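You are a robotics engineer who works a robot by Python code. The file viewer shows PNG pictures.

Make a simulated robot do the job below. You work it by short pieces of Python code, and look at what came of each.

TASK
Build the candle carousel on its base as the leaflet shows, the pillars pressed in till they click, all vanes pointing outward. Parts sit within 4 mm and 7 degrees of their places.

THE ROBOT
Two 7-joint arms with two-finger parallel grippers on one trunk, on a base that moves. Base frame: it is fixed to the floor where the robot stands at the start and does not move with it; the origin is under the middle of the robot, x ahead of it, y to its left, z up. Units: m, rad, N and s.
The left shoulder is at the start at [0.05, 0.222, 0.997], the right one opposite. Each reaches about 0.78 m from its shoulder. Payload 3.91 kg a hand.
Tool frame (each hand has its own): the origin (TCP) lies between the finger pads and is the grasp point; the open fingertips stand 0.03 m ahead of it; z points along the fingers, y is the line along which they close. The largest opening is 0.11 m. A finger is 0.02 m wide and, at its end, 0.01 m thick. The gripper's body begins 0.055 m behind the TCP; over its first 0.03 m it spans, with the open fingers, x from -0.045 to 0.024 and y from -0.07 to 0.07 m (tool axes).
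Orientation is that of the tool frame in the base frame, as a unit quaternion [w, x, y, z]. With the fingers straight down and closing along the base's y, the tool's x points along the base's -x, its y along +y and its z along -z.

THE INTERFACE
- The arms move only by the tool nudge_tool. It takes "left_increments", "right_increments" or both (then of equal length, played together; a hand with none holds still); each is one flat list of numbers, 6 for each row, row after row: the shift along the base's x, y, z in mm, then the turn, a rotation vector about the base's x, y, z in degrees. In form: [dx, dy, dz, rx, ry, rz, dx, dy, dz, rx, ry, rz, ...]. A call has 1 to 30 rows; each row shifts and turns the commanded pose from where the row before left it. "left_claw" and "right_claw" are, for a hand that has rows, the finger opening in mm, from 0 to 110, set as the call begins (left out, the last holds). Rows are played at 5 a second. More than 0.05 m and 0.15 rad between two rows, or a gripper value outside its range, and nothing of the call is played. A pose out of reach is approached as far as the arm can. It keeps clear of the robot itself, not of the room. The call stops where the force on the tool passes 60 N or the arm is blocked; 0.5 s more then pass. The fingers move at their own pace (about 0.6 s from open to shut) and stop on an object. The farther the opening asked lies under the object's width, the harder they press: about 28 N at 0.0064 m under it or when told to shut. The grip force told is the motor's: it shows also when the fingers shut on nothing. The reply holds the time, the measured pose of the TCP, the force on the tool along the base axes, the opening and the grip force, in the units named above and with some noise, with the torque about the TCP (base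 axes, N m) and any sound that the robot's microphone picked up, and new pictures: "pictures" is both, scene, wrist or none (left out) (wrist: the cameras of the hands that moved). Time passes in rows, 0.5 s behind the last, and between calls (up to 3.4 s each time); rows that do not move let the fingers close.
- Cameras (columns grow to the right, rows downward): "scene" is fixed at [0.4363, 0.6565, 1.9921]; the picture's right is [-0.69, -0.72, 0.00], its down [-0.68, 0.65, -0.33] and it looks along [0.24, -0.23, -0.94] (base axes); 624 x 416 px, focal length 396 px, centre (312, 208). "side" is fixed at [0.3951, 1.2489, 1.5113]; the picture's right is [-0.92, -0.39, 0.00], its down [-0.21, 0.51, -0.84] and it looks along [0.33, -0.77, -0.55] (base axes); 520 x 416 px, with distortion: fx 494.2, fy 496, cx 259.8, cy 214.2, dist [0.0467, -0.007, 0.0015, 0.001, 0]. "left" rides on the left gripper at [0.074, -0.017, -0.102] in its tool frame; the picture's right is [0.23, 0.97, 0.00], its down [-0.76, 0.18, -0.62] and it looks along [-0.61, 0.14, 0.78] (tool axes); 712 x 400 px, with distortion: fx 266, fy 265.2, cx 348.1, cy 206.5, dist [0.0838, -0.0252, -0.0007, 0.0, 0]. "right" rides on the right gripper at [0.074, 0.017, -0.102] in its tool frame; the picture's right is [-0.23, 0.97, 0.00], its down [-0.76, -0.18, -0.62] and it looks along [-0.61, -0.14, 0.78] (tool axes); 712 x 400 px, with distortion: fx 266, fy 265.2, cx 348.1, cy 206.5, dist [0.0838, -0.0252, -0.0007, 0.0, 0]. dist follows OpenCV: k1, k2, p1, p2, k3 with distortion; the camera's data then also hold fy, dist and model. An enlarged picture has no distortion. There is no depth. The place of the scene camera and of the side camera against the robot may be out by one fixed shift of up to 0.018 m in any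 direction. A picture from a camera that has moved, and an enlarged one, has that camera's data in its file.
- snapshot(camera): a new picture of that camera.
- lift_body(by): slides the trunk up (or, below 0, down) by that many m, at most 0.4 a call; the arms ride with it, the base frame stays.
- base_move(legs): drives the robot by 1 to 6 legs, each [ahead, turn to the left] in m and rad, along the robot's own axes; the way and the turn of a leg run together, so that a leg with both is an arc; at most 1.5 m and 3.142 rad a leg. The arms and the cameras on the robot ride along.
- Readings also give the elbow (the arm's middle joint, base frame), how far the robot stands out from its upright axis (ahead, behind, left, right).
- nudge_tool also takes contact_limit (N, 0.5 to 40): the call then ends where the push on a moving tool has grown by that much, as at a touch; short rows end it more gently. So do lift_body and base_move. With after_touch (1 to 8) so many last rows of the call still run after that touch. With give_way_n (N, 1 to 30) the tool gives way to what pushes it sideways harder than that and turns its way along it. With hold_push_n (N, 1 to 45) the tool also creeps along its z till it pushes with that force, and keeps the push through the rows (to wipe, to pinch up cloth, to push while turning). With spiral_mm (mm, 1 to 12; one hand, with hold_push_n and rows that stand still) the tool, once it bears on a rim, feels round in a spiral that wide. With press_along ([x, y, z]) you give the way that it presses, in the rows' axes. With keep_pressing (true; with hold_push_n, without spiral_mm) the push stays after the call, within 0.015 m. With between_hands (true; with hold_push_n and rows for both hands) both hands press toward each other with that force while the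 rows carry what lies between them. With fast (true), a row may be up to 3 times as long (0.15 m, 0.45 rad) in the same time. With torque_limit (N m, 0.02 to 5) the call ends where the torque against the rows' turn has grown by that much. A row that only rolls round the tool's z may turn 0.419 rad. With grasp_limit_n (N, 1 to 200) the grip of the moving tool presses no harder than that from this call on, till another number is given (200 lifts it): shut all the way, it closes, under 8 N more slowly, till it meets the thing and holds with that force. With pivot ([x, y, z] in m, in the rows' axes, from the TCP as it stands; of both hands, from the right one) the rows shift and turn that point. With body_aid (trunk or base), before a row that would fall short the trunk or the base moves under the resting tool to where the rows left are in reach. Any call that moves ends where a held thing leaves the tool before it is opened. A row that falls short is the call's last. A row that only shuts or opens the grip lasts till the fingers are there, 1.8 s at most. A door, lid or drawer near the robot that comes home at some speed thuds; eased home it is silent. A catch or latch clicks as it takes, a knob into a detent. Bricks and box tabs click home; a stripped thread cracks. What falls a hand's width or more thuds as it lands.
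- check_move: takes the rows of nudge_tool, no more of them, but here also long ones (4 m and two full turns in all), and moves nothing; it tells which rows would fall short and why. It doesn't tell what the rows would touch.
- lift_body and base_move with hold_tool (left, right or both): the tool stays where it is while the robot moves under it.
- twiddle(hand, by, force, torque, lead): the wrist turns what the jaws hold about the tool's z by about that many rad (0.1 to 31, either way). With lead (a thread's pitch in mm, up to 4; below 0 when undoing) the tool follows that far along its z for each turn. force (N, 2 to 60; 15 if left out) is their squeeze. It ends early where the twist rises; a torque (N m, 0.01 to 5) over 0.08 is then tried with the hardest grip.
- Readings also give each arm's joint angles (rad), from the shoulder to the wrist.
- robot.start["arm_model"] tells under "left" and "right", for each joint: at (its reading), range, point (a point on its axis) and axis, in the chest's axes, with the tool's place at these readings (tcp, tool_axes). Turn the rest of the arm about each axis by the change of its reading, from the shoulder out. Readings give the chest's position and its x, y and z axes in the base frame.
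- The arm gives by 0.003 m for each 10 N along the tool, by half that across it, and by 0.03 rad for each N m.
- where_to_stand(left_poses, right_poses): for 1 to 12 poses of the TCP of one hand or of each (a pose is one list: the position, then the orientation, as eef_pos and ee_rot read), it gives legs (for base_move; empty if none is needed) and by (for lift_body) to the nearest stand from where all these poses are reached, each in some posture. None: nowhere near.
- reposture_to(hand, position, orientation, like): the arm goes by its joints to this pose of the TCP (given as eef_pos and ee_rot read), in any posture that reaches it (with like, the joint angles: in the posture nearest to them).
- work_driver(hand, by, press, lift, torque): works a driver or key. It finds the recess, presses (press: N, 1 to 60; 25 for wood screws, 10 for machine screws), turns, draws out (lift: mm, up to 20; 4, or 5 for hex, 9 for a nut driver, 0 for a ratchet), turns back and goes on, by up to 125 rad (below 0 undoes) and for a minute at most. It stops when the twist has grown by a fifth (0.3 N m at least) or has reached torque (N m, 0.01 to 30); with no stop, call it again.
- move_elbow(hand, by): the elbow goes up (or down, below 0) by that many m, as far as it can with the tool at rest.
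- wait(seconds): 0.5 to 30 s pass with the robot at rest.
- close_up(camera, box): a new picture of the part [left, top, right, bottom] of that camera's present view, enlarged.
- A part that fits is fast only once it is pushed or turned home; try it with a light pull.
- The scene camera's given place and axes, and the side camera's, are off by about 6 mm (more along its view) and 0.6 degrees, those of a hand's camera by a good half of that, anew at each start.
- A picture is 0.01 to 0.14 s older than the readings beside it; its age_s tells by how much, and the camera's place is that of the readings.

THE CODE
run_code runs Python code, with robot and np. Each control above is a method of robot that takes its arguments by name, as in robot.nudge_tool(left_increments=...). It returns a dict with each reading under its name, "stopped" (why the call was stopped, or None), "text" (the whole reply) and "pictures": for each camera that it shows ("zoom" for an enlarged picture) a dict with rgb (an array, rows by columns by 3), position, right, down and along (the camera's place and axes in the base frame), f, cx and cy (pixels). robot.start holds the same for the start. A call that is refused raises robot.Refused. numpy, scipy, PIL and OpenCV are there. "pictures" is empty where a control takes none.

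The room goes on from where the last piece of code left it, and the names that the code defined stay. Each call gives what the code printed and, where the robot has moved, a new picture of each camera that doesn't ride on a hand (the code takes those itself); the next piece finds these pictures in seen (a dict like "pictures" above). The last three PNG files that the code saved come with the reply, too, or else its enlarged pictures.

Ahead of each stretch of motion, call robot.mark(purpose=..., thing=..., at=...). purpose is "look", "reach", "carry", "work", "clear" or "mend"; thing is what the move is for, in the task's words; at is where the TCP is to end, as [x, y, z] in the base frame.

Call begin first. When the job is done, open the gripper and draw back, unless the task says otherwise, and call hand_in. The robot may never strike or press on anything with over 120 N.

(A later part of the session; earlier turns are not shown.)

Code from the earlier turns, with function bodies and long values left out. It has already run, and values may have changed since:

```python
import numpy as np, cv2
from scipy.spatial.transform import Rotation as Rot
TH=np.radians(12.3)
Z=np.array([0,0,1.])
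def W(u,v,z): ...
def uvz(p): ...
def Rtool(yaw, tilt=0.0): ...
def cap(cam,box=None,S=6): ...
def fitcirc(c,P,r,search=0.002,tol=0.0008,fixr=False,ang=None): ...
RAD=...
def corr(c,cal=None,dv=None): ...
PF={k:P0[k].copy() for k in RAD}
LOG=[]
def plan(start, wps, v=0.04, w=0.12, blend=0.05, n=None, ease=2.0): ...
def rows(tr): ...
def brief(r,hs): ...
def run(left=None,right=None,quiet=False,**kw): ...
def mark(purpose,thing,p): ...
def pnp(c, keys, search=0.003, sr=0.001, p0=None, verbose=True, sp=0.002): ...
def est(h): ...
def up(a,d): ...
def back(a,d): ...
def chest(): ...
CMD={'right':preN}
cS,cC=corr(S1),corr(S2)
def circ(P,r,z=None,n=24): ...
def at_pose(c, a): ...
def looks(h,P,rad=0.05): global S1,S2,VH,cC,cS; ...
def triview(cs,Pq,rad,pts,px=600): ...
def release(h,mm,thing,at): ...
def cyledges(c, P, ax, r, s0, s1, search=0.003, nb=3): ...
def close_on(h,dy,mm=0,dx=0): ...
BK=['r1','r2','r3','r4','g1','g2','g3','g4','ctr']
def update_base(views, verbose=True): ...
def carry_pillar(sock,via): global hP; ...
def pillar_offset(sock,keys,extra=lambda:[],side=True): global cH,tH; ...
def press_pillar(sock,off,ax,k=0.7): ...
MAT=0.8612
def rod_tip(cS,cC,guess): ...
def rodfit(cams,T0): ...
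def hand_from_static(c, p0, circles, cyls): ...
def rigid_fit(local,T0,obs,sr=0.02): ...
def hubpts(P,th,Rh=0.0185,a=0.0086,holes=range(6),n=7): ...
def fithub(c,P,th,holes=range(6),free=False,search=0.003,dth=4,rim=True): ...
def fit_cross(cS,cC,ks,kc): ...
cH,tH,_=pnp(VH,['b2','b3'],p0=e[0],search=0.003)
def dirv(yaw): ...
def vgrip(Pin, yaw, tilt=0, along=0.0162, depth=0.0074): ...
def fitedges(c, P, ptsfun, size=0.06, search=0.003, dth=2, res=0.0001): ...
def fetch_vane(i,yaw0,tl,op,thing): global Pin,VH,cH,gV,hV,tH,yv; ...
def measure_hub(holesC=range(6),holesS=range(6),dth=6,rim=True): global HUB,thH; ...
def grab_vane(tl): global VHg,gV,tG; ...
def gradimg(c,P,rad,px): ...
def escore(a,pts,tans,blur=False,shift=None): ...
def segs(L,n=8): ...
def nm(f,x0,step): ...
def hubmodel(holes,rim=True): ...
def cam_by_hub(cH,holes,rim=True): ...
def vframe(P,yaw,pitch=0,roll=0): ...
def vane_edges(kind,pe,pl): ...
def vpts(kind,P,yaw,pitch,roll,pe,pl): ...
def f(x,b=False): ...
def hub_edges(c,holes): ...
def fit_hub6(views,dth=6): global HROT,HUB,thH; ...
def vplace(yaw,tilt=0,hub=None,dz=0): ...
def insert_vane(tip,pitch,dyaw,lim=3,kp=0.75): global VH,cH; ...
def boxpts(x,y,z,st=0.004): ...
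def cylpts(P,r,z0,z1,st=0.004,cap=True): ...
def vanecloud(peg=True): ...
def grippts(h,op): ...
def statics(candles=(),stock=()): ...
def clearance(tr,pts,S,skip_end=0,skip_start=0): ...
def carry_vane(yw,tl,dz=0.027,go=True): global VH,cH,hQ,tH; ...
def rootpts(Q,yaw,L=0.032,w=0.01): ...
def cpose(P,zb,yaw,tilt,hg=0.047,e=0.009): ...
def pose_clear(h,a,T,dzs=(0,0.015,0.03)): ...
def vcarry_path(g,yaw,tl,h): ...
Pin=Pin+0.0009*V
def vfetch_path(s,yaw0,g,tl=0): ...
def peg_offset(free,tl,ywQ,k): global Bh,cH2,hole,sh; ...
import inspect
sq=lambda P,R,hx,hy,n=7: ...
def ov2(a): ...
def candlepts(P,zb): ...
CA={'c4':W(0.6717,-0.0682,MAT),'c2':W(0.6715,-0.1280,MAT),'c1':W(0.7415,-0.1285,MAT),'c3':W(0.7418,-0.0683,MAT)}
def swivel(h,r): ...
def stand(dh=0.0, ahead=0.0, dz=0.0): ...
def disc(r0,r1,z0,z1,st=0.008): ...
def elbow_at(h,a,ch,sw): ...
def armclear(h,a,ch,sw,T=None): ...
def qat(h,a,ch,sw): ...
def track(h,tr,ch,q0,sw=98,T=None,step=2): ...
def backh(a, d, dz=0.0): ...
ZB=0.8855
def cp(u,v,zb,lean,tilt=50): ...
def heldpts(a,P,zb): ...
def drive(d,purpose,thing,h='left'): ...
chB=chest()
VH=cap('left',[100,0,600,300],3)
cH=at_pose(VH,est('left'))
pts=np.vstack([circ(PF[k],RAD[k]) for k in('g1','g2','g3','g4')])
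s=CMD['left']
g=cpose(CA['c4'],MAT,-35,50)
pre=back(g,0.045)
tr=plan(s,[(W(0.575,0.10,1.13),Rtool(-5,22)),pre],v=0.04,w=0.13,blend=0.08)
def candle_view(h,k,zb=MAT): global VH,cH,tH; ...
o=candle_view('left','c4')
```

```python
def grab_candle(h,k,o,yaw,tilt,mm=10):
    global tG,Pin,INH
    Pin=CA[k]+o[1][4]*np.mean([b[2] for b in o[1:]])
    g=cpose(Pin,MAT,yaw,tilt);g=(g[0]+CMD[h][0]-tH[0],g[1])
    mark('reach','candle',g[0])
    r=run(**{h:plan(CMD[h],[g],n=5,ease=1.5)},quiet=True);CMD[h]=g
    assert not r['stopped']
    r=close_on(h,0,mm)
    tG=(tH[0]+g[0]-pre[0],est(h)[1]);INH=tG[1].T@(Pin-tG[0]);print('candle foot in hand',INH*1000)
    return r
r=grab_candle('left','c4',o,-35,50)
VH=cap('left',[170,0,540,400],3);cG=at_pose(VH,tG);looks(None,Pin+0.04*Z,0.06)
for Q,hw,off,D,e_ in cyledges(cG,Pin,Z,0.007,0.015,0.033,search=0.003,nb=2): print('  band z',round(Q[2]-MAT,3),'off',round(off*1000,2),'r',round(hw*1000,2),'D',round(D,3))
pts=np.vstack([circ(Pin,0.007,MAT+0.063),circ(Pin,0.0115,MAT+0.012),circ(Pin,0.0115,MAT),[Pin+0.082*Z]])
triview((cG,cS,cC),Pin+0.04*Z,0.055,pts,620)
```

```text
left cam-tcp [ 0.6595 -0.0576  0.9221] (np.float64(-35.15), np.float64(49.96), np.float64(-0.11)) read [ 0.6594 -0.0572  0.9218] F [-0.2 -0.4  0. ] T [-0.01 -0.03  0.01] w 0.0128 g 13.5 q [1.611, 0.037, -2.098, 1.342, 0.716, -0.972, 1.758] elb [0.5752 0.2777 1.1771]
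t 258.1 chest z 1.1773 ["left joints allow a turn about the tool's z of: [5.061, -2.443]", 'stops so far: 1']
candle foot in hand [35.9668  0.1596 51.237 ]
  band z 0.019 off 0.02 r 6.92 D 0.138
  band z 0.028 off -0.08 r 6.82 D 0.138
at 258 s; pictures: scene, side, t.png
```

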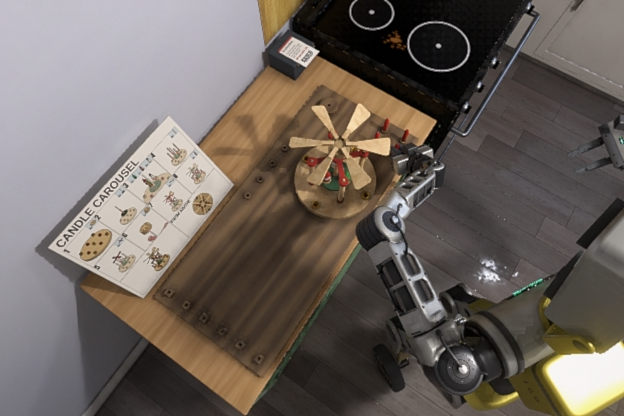

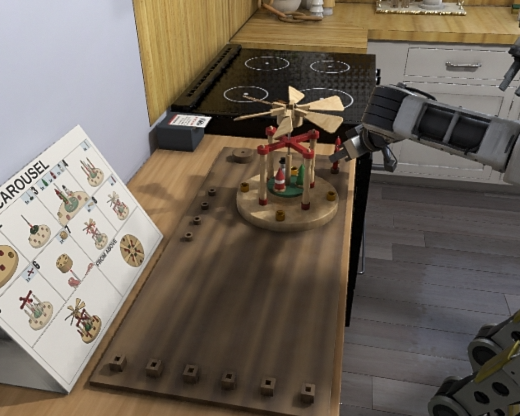

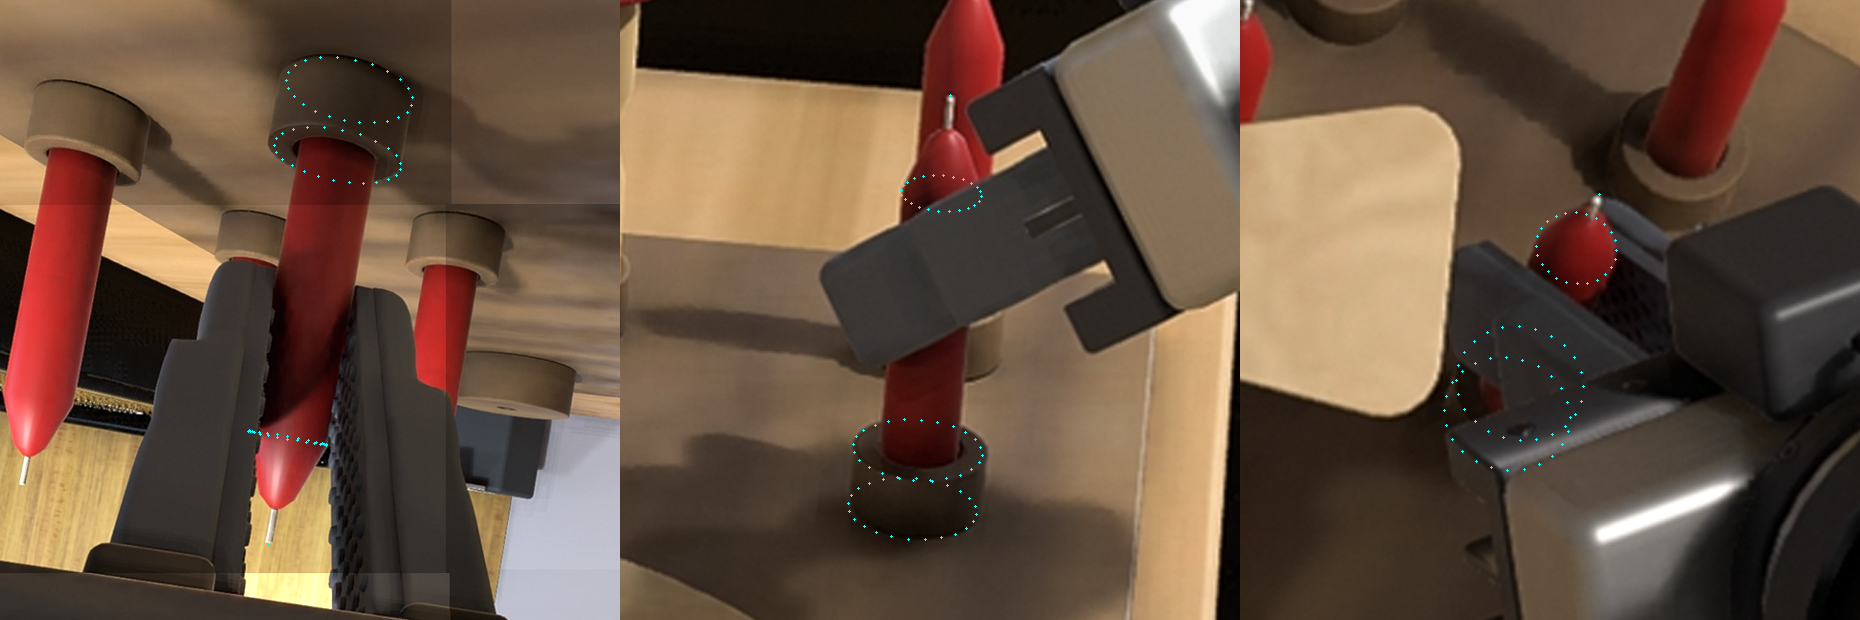

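```python
def hold_pose(P,zb,lean,tilt=50):
    R=Rtool(lean-180 if tilt>0 else lean,tilt);i=INH*[1,0,1];return np.array([P[0],P[1],zb])-R@i,R
def cq(u,v,zb,lean,tilt=50): return hold_pose(W(u,v,0),zb,lean,tilt)
s=CMD['left'];s1=up(s,0.018)
hv=hold_pose(PF['g3'],0.9075,135)
wp=[cq(0.662,-0.05,0.912,145),cq(0.638,0.11,0.925,138),cq(0.70,0.228,0.925,130),cq(0.765,0.228,0.922,134),hv]
tr=plan(s,[s1],n=3,ease=1)[:-1]+plan(s1,wp,v=0.036,w=0.13,ease=1.8)
hp_=heldpts(tG,Pin,MAT);S_=statics(stock=[CA[k] for k in('c1','c2','c3')])
print(len(tr),clearance(tr,grippts('left',0.014),S_),clearance(tr,hp_,S_))
q=track('left',tr,chB,LOG[-1]['left_joint angles'],sw=108,step=3)
print(robot.check_move(left_increments=rows(tr+[up(hv,-0.024)]))['text'])
```

```text
18 (array([33, 33, 33, 33, 37, 40, 41, 36, 48, 52, 48, 38, 29, 37, 36, 38, 39]), 28.8) (array([43, 43, 43, 44, 49, 68, 53, 41, 37, 31, 24, 31, 39, 39, 39, 26, 12]), 9.0)
   [ 0.66  -0.057  0.922] q [ 1.51  0.08 -1.96  1.34  0.63 -1.04  1.66] m 0.49 jump 0.14 clr [46, 42, 48] D 0.48
   [ 0.66  -0.057  0.94 ] q [ 1.55  0.09 -1.95  1.37  0.67 -1.05  1.65] m 0.49 jump 0.04 clr [42, 41, 50] D 0.48
   [ 0.644 -0.006  0.975] q [ 1.64  0.28 -1.92  1.69  0.66 -1.16  1.68] m 0.64 jump 0.32 clr [50, 52, 61] D 0.42
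   [0.631 0.097 0.983] q [ 1.73  0.61 -2.02  2.11  0.55 -1.14  1.71] m 0.4 jump 0.42 clr [86, 85, 86] D 0.32
   [0.664 0.191 0.985] q [ 1.92  1.   -2.26  2.26  0.47 -0.84  1.53] m 0.25 jump 0.39 clr [102, 102, 102] D 0.29
   [0.738 0.24  0.983] q [ 1.87  1.2  -2.19  2.06  0.69 -0.6   1.11] m 0.38 jump 0.42 clr [103, 103, 103] D 0.34
   [0.769 0.23  0.968] q [ 1.75  1.13 -2.1   1.92  0.69 -0.57  1.11] m 0.47 jump 0.14 clr [81, 81, 81] D 0.37
every row is in reach
at 258 s; pictures: scene, side
```

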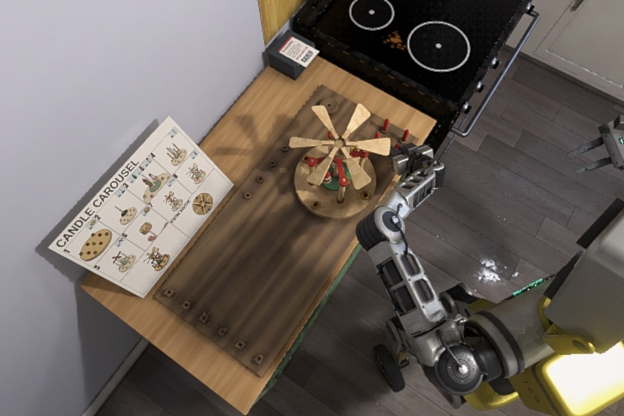

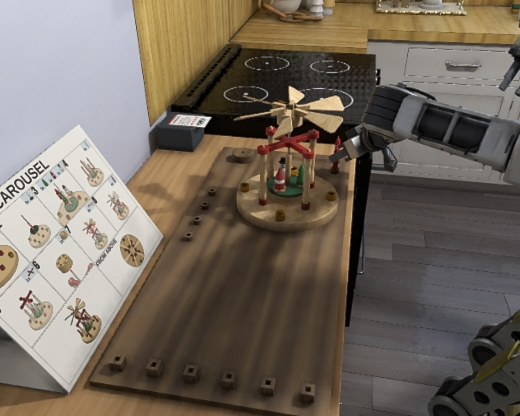

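```python
s1=up(s,0.021);tr=plan(s,[s1],n=3,ease=1)[:-1]+plan(s1,wp,v=0.036,w=0.13,ease=1.8)
mark('carry','candle',up(hv,-0.022)[0])
r=run(left=tr);CMD['left']=hv
def cup_view(h,k):
    global VH,cH,tH,Pb
    VH=cap(h,[170,0,540,400],3);e=est(h);tH=(0.7*e[0]+0.3*CMD[h][0],e[1]);cH=at_pose(VH,tH)
    looks(None,PF[k]+0.03*Z,0.06);Pb=tH[0]+tH[1]@(INH*[1,0,1])
    print('foot - cup by readings',uvz(Pb-PF[k])*1000)
    pts=np.vstack([circ(PF[k],0.0106),circ(Pb,0.007)])
    triview((cH,cS,cC),PF[k]+0.008*Z,0.025,pts,620)
cup_view('left','g3')
```

```text
left cam-tcp [0.7713 0.2318 0.9672] (np.float64(-44.9), np.float64(49.82), np.float64(-0.02)) read [0.7701 0.2315 0.9692] F [-0.6  0.4 -0.7] T [0. 0. 0.] w 0.0128 g 12.9 q [1.738, 1.133, -2.091, 1.92, 0.686, -0.567, 1.108] elb [0.581  0.588  1.1935]
t 261.9 chest z 1.1797 ["left joints allow a turn about the tool's z of: [4.538, -2.094]", 'stops so far: 1']
foot - cup by readings [0.891  1.0866 5.3897]
at 262 s; pictures: scene, side, t.png
```

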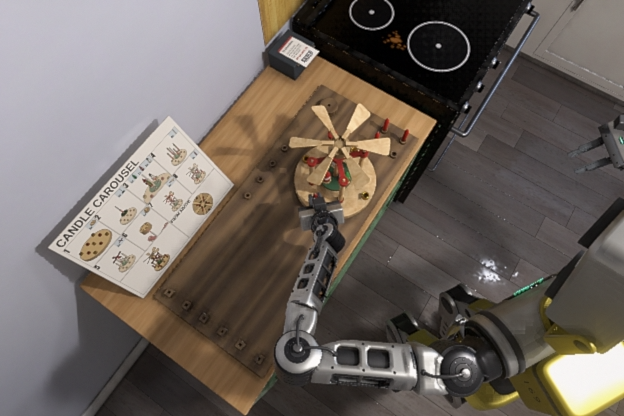

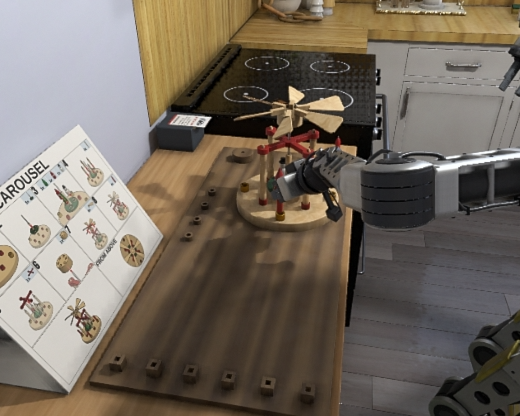

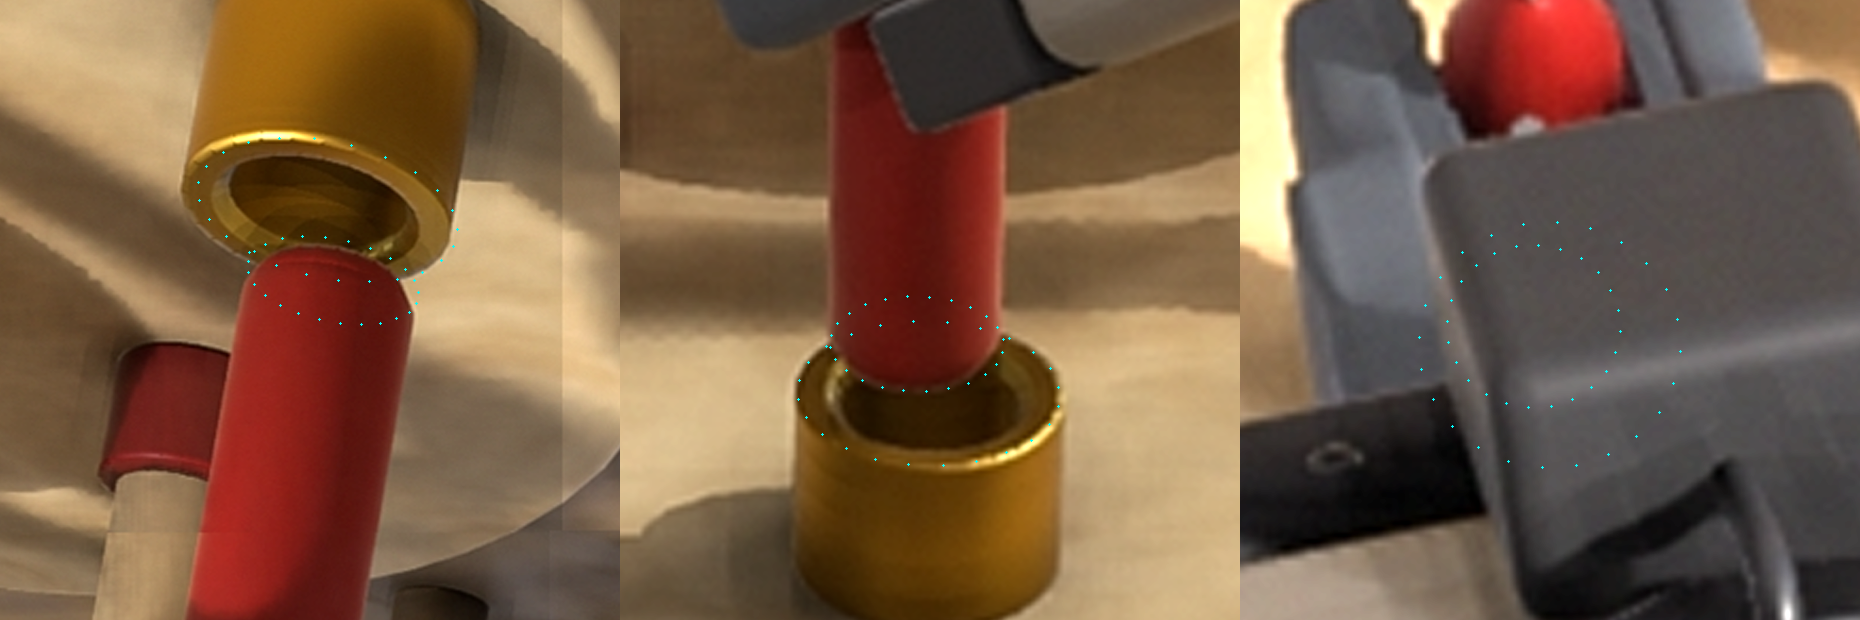

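```python
def cup_off(k,cams,band=(0.004,0.016)):
    A=[];b=[]
    for c in cams:
        C=PF[k]*[1,1,0]+ZB*Z
        Q1,h1,o1,D,e=cyledges(c,C,Z,0.0108,0.004,0.014,search=0.003,nb=1)[0]
        B=cyledges(c,np.array([C[0],C[1],Pb[2]]),Z,0.007,band[0],band[1],search=0.004,nb=2)
        o2=np.mean([x[2] for x in B]);print('  view e',np.round(uvz(e),2),'cup',round(o1*1000,2),round(h1*1000,2),'candle',[(round(x[2]*1000,2),round(x[1]*1000,2)) for x in B])
        A.append(e[:2]);b.append(o2-o1)
    prior=(Pb-PF[k])[:2];A=np.vstack([np.array(A)/0.00015,np.eye(2)/0.0012]);b=np.r_[np.array(b)/0.00015,prior/0.0012]
    d=np.r_[np.linalg.lstsq(A,b,rcond=None)[0],0];print('candle - cup',uvz(d)*1000);return d
d=cup_off('g3',(cH,cS))
```

```text
view e [-0.65 -0.76  0.  ] cup 0.92 10.94 candle [(np.float64(-1.4), np.float64(6.84)), (np.float64(-1.28), np.float64(7.02))]
  view e [-0.99 -0.14  0.  ] cup 0.07 10.87 candle [(np.float64(-1.03), np.float64(6.82)), (np.float64(-1.45), np.float64(6.7))]
candle - cup [1.0575 2.0428 0.    ]
at 262 s; pictures: none, as the robot has not moved
```

```python
def seat(h,k,d,lim=3):
    s=CMD[h];z0=est(h)[0][2];tot=Pb[2]-ZB
    tr=[s,(s[0]-d-0.001*Z,s[1])]+[(s[0]-d-x*Z,s[1]) for x in np.linspace(0.003,tot+0.004,10)]
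    mark('work','candle (into its brass cup)',s[0]-d-tot*Z)
    r=run(**{h:tr},contact_limit=lim);z=est(h)[0][2]
    CMD[h]=(np.array([*tr[-1][0][:2],z+s[0][2]-z0 if r['stopped'] else tr[-1][0][2]]),s[1]);print('went',round((z0-z)*1000,1),'of',round(tot*1000,1))
    global VH,cH
    VH=cap(h,[170,0,540,400],3);cH=at_pose(VH,est(h));looks(None,PF[k]+0.03*Z,0.07)
    P=PF[k]*[1,1,0]+ZB*Z
    triview((cH,cS,cC),P+0.04*Z,0.055,np.vstack([circ(PF[k],0.0106),circ(P,0.007,ZB+0.063),[P+0.082*Z]]),620);return r
r=seat('left','g3',d)
```

```text
left cam-tcp [0.7694 0.2286 0.9587] (np.float64(-44.96), np.float64(49.67), np.float64(0.04)) read [0.7697 0.229  0.9589] F [-0.7  0.9  0.8] T [ 0.09  0.01 -0.01] w 0.0128 g 13.0 q [1.705, 1.121, -2.077, 1.909, 0.653, -0.565, 1.136] elb [0.5838 0.5859 1.1908]
t 263.7 chest z 1.1797 ["left joints allow a turn about the tool's z of: [4.538, -2.269]", 'stops so far: 1', "stopped in row 6 (left hand): the force on the tool changed by as much as was asked; the commanded pose now lies on the row's line, as far along as the tool got"]
went 8.9 of 21.6
at 264 s; pictures: scene, side, t.png
```

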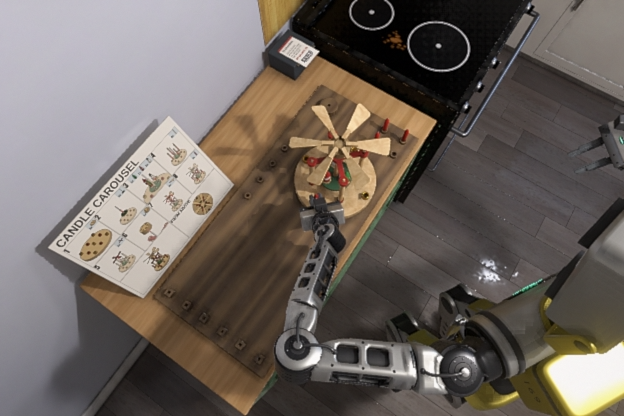

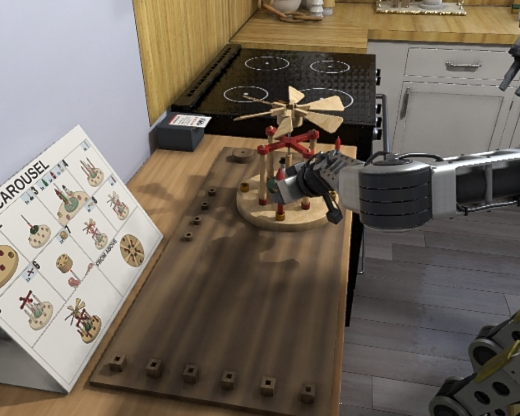

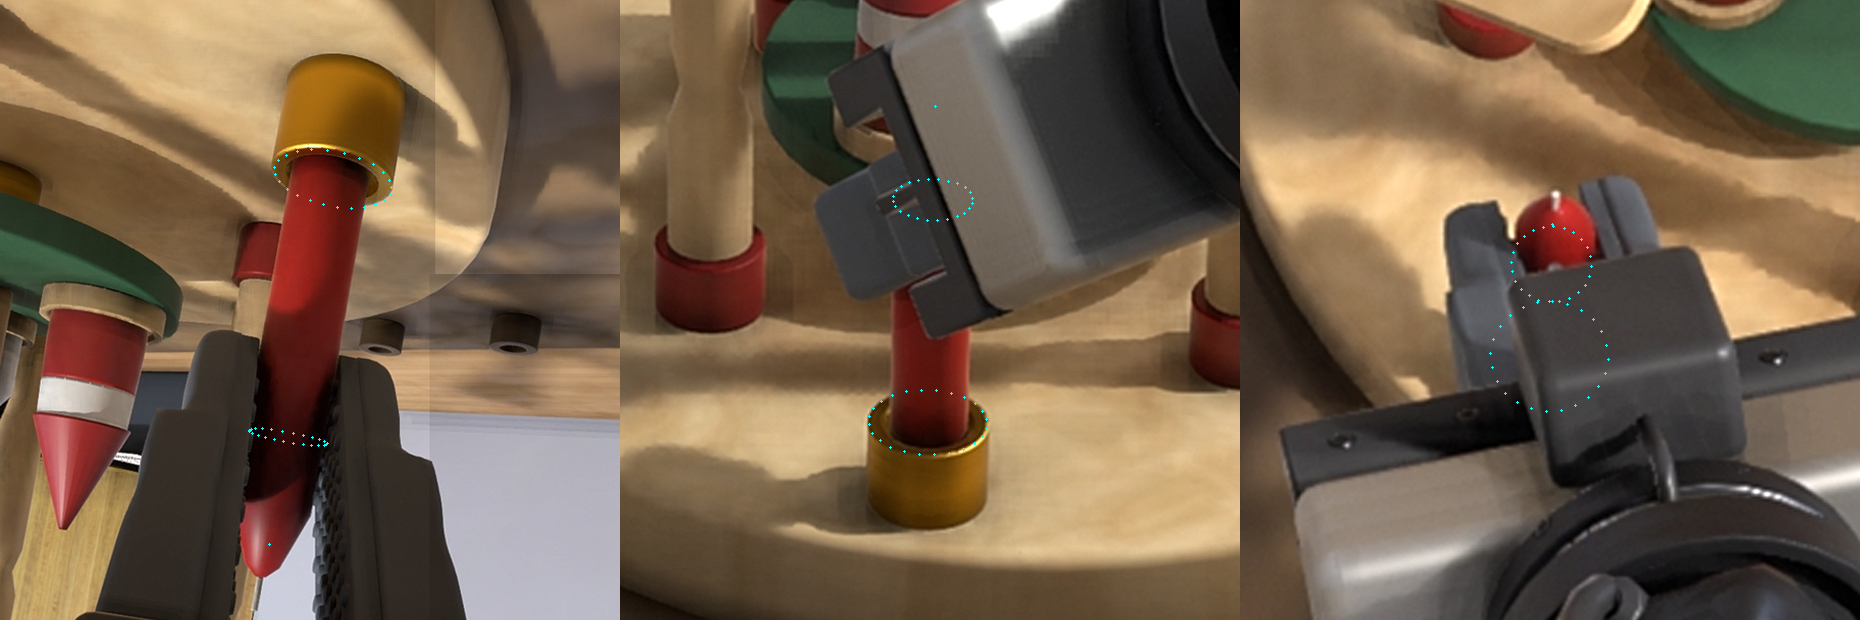

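```python
e=est('left');tH=e;Pb=e[0]+e[1]@(INH*[1,0,1]);print(uvz(Pb-PF['g3'])*1000)
d=cup_off('g3',(cH,cS),band=(0.008,0.02))
triview((cH,cS),PF['g3']+0.003*Z,0.018,None,900)
```

```text
[ 0.3167 -1.1104 -3.7011]
  view e [-0.64 -0.77  0.  ] cup 0.3 10.92 candle [(np.float64(0.62), np.float64(6.82)), (np.float64(0.75), np.float64(6.94))]
  view e [-0.99 -0.14  0.  ] cup 0.07 10.92 candle [(np.float64(0.2), np.float64(6.65)), (np.float64(0.45), np.float64(6.75))]
candle - cup [-0.1811 -0.3769  0.    ]
at 264 s; pictures: t.png
```

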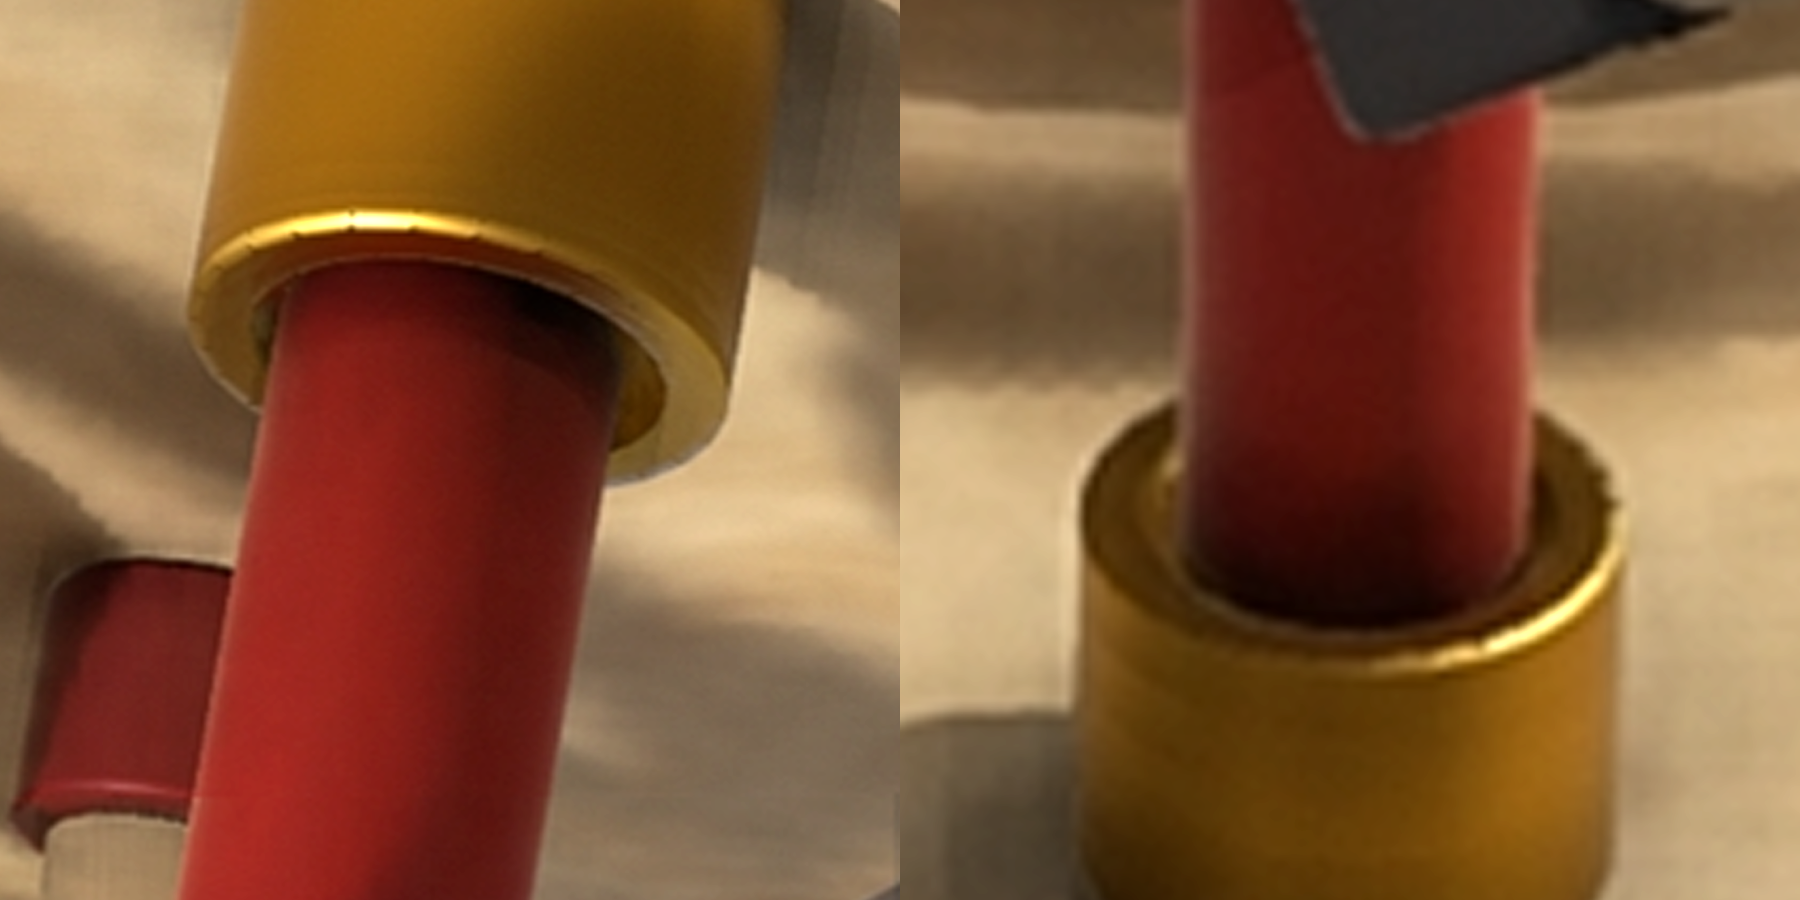

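```python
def seat_on(h,k,dxy,lim=5):
    s=CMD[h];z0=est(h)[0][2];tot=Pb[2]-ZB
    tr=[s]+[(s[0]+dxy-x*Z,s[1]) for x in np.linspace(0.001,tot+0.004,8)]
    r=run(**{h:tr},contact_limit=lim);z=est(h)[0][2]
    CMD[h]=(np.array([*tr[-1][0][:2],z+s[0][2]-z0 if r['stopped'] else tr[-1][0][2]]),s[1]);print('went',round((z0-z)*1000,1),'of',round(tot*1000,1))
    global VH,cH
    VH=cap(h,[170,0,540,400],3);cH=at_pose(VH,est(h));looks(None,PF[k]+0.03*Z,0.07)
    P=PF[k]*[1,1,0]+ZB*Z
    triview((cH,cS,cC),P+0.04*Z,0.055,np.vstack([circ(PF[k],0.0106),circ(P,0.007,ZB+0.063),[P+0.082*Z]]),620);return r
r=seat_on('left','g3',W(0.0001,0.0008,0))
```

```text
left cam-tcp [0.7689 0.2288 0.946 ] (np.float64(-44.97), np.float64(49.92), np.float64(-0.04)) read [0.769  0.2288 0.9449] F [0.6 0.8 0.3] T [-0.05 -0.03  0.03] w 0.0128 g 13.0 q [1.653, 1.115, -2.059, 1.897, 0.592, -0.553, 1.175] elb [0.5861 0.5862 1.1825]
t 266.2 chest z 1.1796 ["left joints allow a turn about the tool's z of: [4.538, -3.84]", 'stops so far: 1', "stopped in row 8 (left hand): the force on the tool changed by as much as was asked; the commanded pose now lies on the row's line, as far along as the tool got"]
went 13.3 of 12.5
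at 266 s; pictures: scene, side, t.png
```

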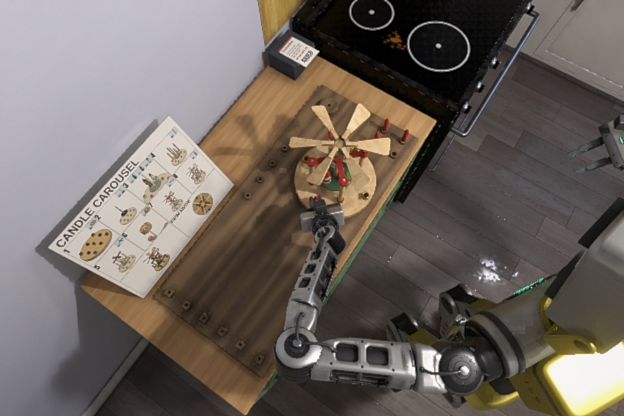

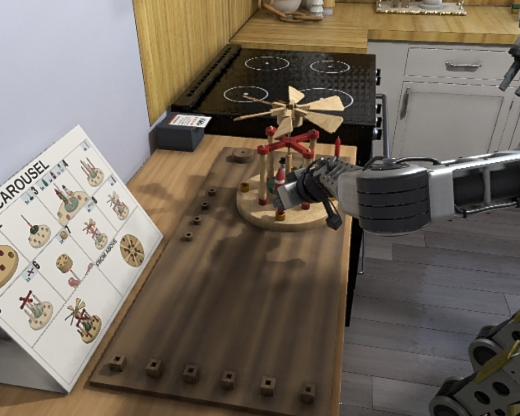

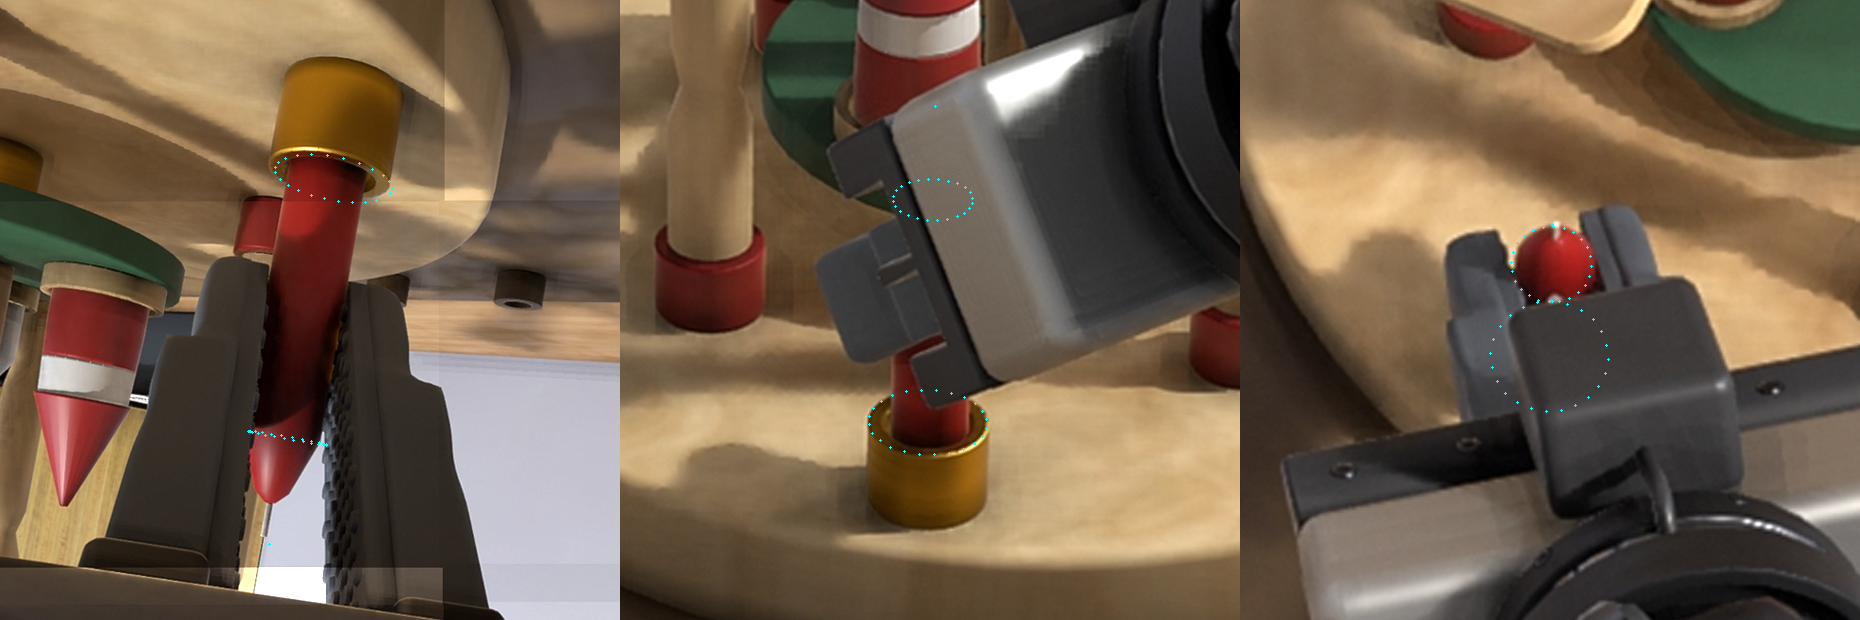

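```python
s=CMD['left'];g=cpose(CA['c2'],MAT,-35,50);pre=back(g,0.045)
wp=[back(s,0.03),cp(0.685,0.235,0.92,132),cp(0.632,0.11,0.92,138),cp(0.632,-0.04,0.90,145),pre]
tr=plan(s,wp,v=0.038,w=0.13,blend=0.04)
S_=statics(stock=[CA[k] for k in('c1','c2','c3')],candles=[PF['g3']])
cl=clearance(tr,grippts('left',0.036),S_);print(len(tr),cl)
q=track('left',tr+[g],chB,LOG[-1]['left_joint angles'],sw=108,step=4)
c=robot.check_move(left_increments=rows(tr+[g]))['text'];print(c)
assert 'every row' in c and cl[1]>8
release('left',36,'candle',back(s,0.04)[0])
mark('reach','candle',g[0])
r=run(left=tr);CMD['left']=pre
o=candle_view('left','c2')
```

```text
16 (array([10, 10, 11, 32, 49, 46, 37, 49, 51, 51, 56, 61, 65, 39, 23]), 7.6)
   [0.768 0.229 0.946] q [ 1.66  1.12 -2.06  1.9   0.59 -0.55  1.18] m 0.5 jump 0.0 clr [85, 85, 85] D 0.37
   [0.681 0.238 0.978] q [ 2.    1.19 -2.38  2.27  0.46 -0.71  1.39] m 0.19 jump 0.37 clr [125, 125, 125] D 0.28
   [0.623 0.114 0.979] q [ 1.74  0.66 -2.06  2.18  0.5  -1.15  1.74] m 0.33 jump 0.53 clr [100, 100, 99] D 0.31
   [ 0.62  -0.028  0.961] q [ 1.63  0.16 -1.96  1.62  0.66 -1.19  1.75] m 0.56 jump 0.56 clr [59, 61, 73] D 0.43
   [ 0.658 -0.119  0.922] q [ 1.47 -0.14 -1.95  0.97  0.74 -0.94  1.53] m 0.26 jump 0.66 clr [64, 64, 67] D 0.54
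   [ 0.658 -0.119  0.922] q [ 1.47 -0.14 -1.95  0.97  0.74 -0.94  1.53] m 0.26 jump 0.0 clr [64, 64, 67] D 0.54
every row is in reach
Traceback (most recent call last):
  File "code130", line 8, in <module>
    assert 'every row' in c and cl[1]>8
           ^^^^^^^^^^^^^^^^^^^^^^^^^^^^
AssertionError
at 266 s; pictures: scene, side
```

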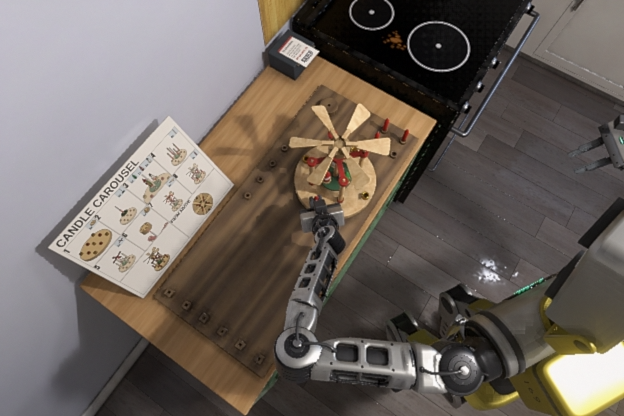

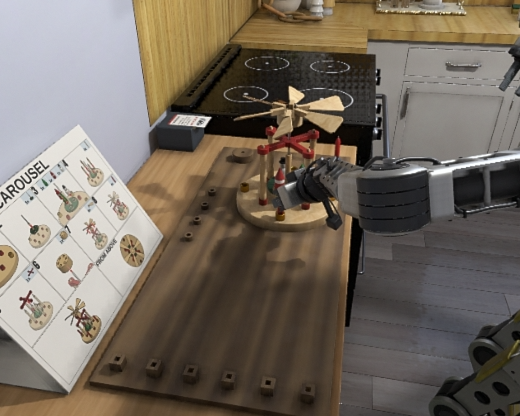

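```python
wp=[backh(s,0.042,0.022),cp(0.685,0.235,0.92,132),cp(0.632,0.11,0.92,138),cp(0.632,-0.04,0.90,145),pre]
tr=plan(s,wp,v=0.038,w=0.13,blend=0.04)
cl=clearance(tr,grippts('left',0.036),S_);print(len(tr),cl)
c=robot.check_move(left_increments=rows(tr+[g]))['text'];print(c)
assert 'every row' in c and cl[1]>8
release('left',36,'candle',wp[0][0])
mark('reach','candle',g[0])
r=run(left=tr);CMD['left']=pre
o=candle_view('left','c2')
```

```text
16 (array([10, 10, 17, 35, 52, 48, 37, 48, 52, 51, 57, 61, 65, 39, 23]), 9.5)
every row is in reach
opened 0.036 None
left cam-tcp [ 0.6319 -0.0997  0.9509] (np.float64(-35.08), np.float64(49.59), np.float64(-0.01)) read [ 0.631  -0.0978  0.9482] F [ 0.5  0.3 -0.7] T [-0.01 -0.01  0.02] w 0.036 g 0.1 q [1.464, -0.037, -1.805, 1.222, 0.642, -1.133, 1.534] elb [0.5631 0.2603 1.145 ]
t 270.7 chest z 1.1797 ["left joints allow a turn about the tool's z of: [4.887, -2.269]", 'stops so far: 1']
  band z 0.023 off -0.2 r 6.89 D 0.172
  band z 0.037 off -0.15 r 6.94 D 0.172
  band z 0.051 off -0.05 r 7.04 D 0.172
at 271 s; pictures: scene, side, t.png
```

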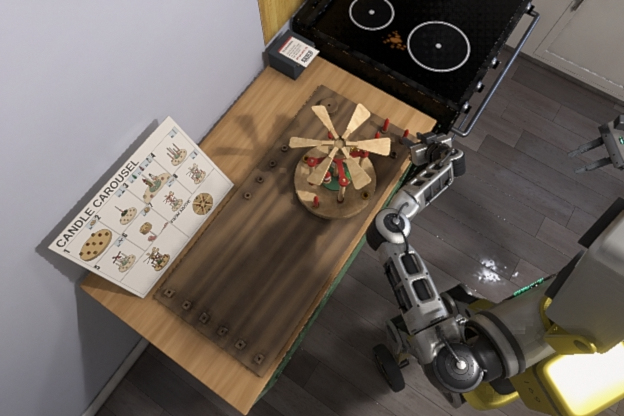

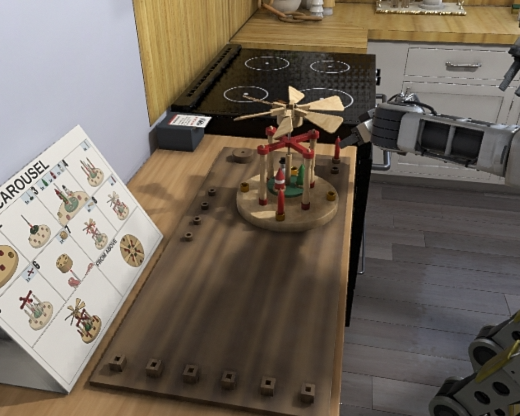

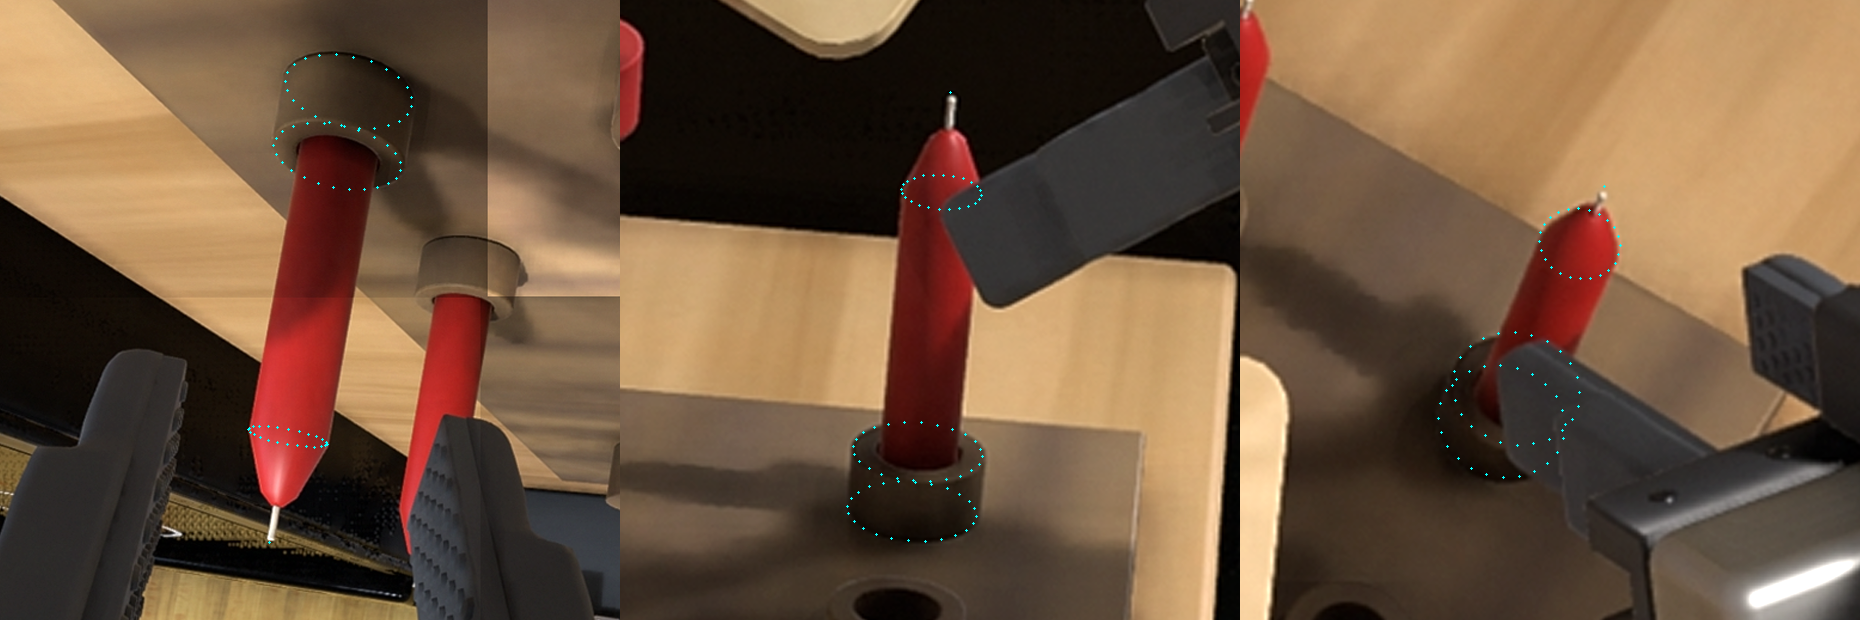

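```python
r=grab_candle('left','c2',o,-35,50);assert 0.011<r['left_grip_width']<0.0145
s=CMD['left'];s1=up(s,0.021)
e1=cq(0.695,0.345,0.93,100)
wp=[cq(0.66,-0.10,0.912,145),cq(0.635,0.11,0.925,136),cq(0.655,0.25,0.93,115),e1]
tr=plan(s,[s1],n=3,ease=1)[:-1]+plan(s1,wp,v=0.038,w=0.11,ease=1.8)
hp_=heldpts(tG,Pin,MAT);S_=statics(stock=[CA[k] for k in('c1','c3')],candles=[PF['g3']])
print(len(tr),clearance(tr,grippts('left',0.014),S_),clearance(tr,hp_,S_))
q=track('left',tr,chB,LOG[-1]['left_joint angles'],sw=100,step=2)
print(robot.check_move(left_increments=rows(tr))['text'])
e2=(e1[0]+0.18*chB[1][:,0],e1[1]);print(uvz(e2[0]),clearance(plan(e1,[e2]),np.vstack([hp_,grippts('left',0.014)]),S_))
```

```text
left cam-tcp [ 0.6593 -0.1179  0.9217] (np.float64(-35.21), np.float64(49.76), np.float64(-0.08)) read [ 0.6582 -0.1183  0.9225] F [-0.1  0.3 -1. ] T [ 0.03 -0.02 -0.03] w 0.0126 g 13.0 q [1.393, -0.119, -1.808, 0.969, 0.637, -0.993, 1.447] elb [0.5438 0.2433 1.1253]
t 273.1 chest z 1.1797 ["left joints allow a turn about the tool's z of: [4.712, -2.269]", 'stops so far: 1']
candle foot in hand [35.7923  0.1379 51.3591]
20 (array([43, 43, 43, 43, 47, 60, 48, 37, 38, 42, 53, 50, 49, 52, 64, 80, 80, 80, 80]), 37.3) (array([52, 52, 52, 53, 57, 72, 72, 68, 51, 42, 39, 29, 35, 45, 53, 66, 80, 80, 80]), 28.7)
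   [ 0.658 -0.119  0.923] q [ 1.43 -0.13 -1.88  0.97  0.69 -0.97  1.49] m 0.27 jump 0.07 clr [66, 64, 65] D 0.54
   [ 0.658 -0.119  0.938] q [ 1.47 -0.12 -1.87  1.    0.71 -0.99  1.48] m 0.28 jump 0.03 clr [63, 61, 64] D 0.53
   [ 0.655 -0.112  0.951] q [ 1.46 -0.07 -1.8   1.08  0.67 -1.05  1.46] m 0.33 jump 0.08 clr [59, 57, 65] D 0.52
   [ 0.643 -0.057  0.974] q [ 1.52  0.14 -1.78  1.46  0.64 -1.18  1.53] m 0.54 jump 0.38 clr [47, 48, 58] D 0.46
   [0.635 0.013 0.979] q [ 1.61  0.37 -1.88  1.8   0.61 -1.18  1.63] m 0.69 jump 0.34 clr [59, 57, 62] D 0.39
   [0.628 0.084 0.983] q [ 1.63  0.61 -1.9   2.08  0.54 -1.17  1.62] m 0.43 jump 0.28 clr [84, 83, 83] D 0.33
   [0.629 0.155 0.987] q [ 1.68  0.92 -1.98  2.28  0.49 -1.    1.47] m 0.23 jump 0.31 clr [107, 107, 107] D 0.28
   [0.641 0.225 0.989] q [ 1.67  1.3  -1.97  2.34  0.67 -0.68  0.98] m 0.17 jump 0.49 clr [139, 139, 139] D 0.27
   [0.661 0.293 0.99 ] q [ 0.02  1.62 -0.31  2.24  1.41 -0.44  0.03] m 0.28 jump 1.65 clr [188, 188, 188] D 0.29
   [0.688 0.352 0.99 ] q [ 1.08  1.69 -1.36  2.02  2.17 -0.6  -0.9 ] m 0.49 jump 1.06 clr [220, 220, 220] D 0.34
   [0.692 0.361 0.99 ] q [ 1.02  1.7  -1.3   1.98  2.26 -0.63 -1.01] m 0.53 jump 0.1 clr [227, 227, 227] D 0.35
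every row is in reach
[0.8459 0.2675 0.9905] (array([80, 80, 80, 72, 49, 37, 45]), 36.6)
at 273 s; pictures: scene, side
```

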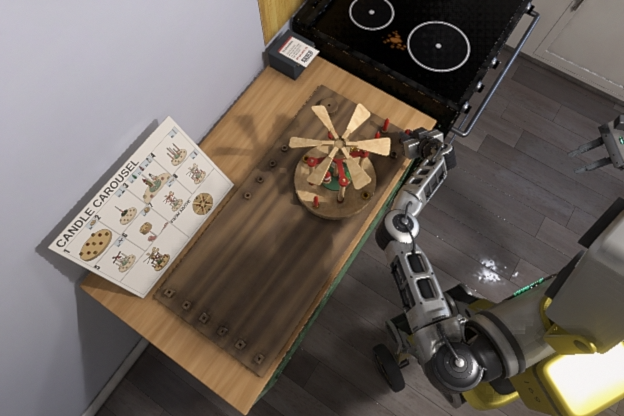

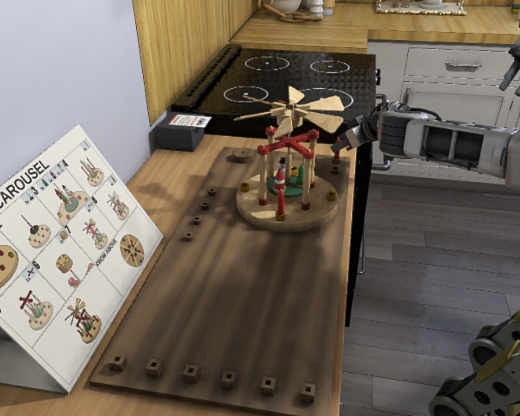

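```python
cS0,cC0=corr(cap('side',S=2)),corr(cap('scene',S=2))
def ray(c,x,y,S=2): 
    d=c['along']+(x*S-c['cx'])/c['f']*c['right']+(y*S-c['cy'])/c['f']*c['down'];return c['position'],d/np.linalg.norm(d)
def tri2(rs):
    A=sum(np.eye(3)-np.outer(d,d) for p,d in rs);b=sum((np.eye(3)-np.outer(d,d))@p for p,d in rs);X=np.linalg.solve(A,b);return X,[round(np.linalg.norm(np.cross(X-p,d)),4) for p,d in rs]
print(cS0['rgb'].shape,cS0['cx'],cS0['f'],cC0['rgb'].shape,cC0['cx'],cC0['f'])
LF=[]
for a,b in(((163,237),(233,187)),((80,125),(170,116)),((66,391),(143,298)),((186,151),(297,79))):
    X,e=tri2([ray(cS0,*a),ray(cC0,*b)]);LF.append(X);print(uvz(X),e)
```

```text
(832, 1038, 3) 519.6 999.0 (832, 1248, 3) 624.0 791.0
[1.0323 0.3005 0.861 ] [np.float64(0.0001), np.float64(0.0001)]
[1.1837 0.2889 1.1131] [np.float64(0.0009), np.float64(0.0009)]
[1.0439 0.7107 0.8553] [np.float64(0.002), np.float64(0.002)]
[ 1.1125 -0.1532  0.8412] [np.float64(0.0108), np.float64(0.0108)]
at 273 s; pictures: 1536_zoom.png, 1537_zoom.png, 1538_zoom.png
```

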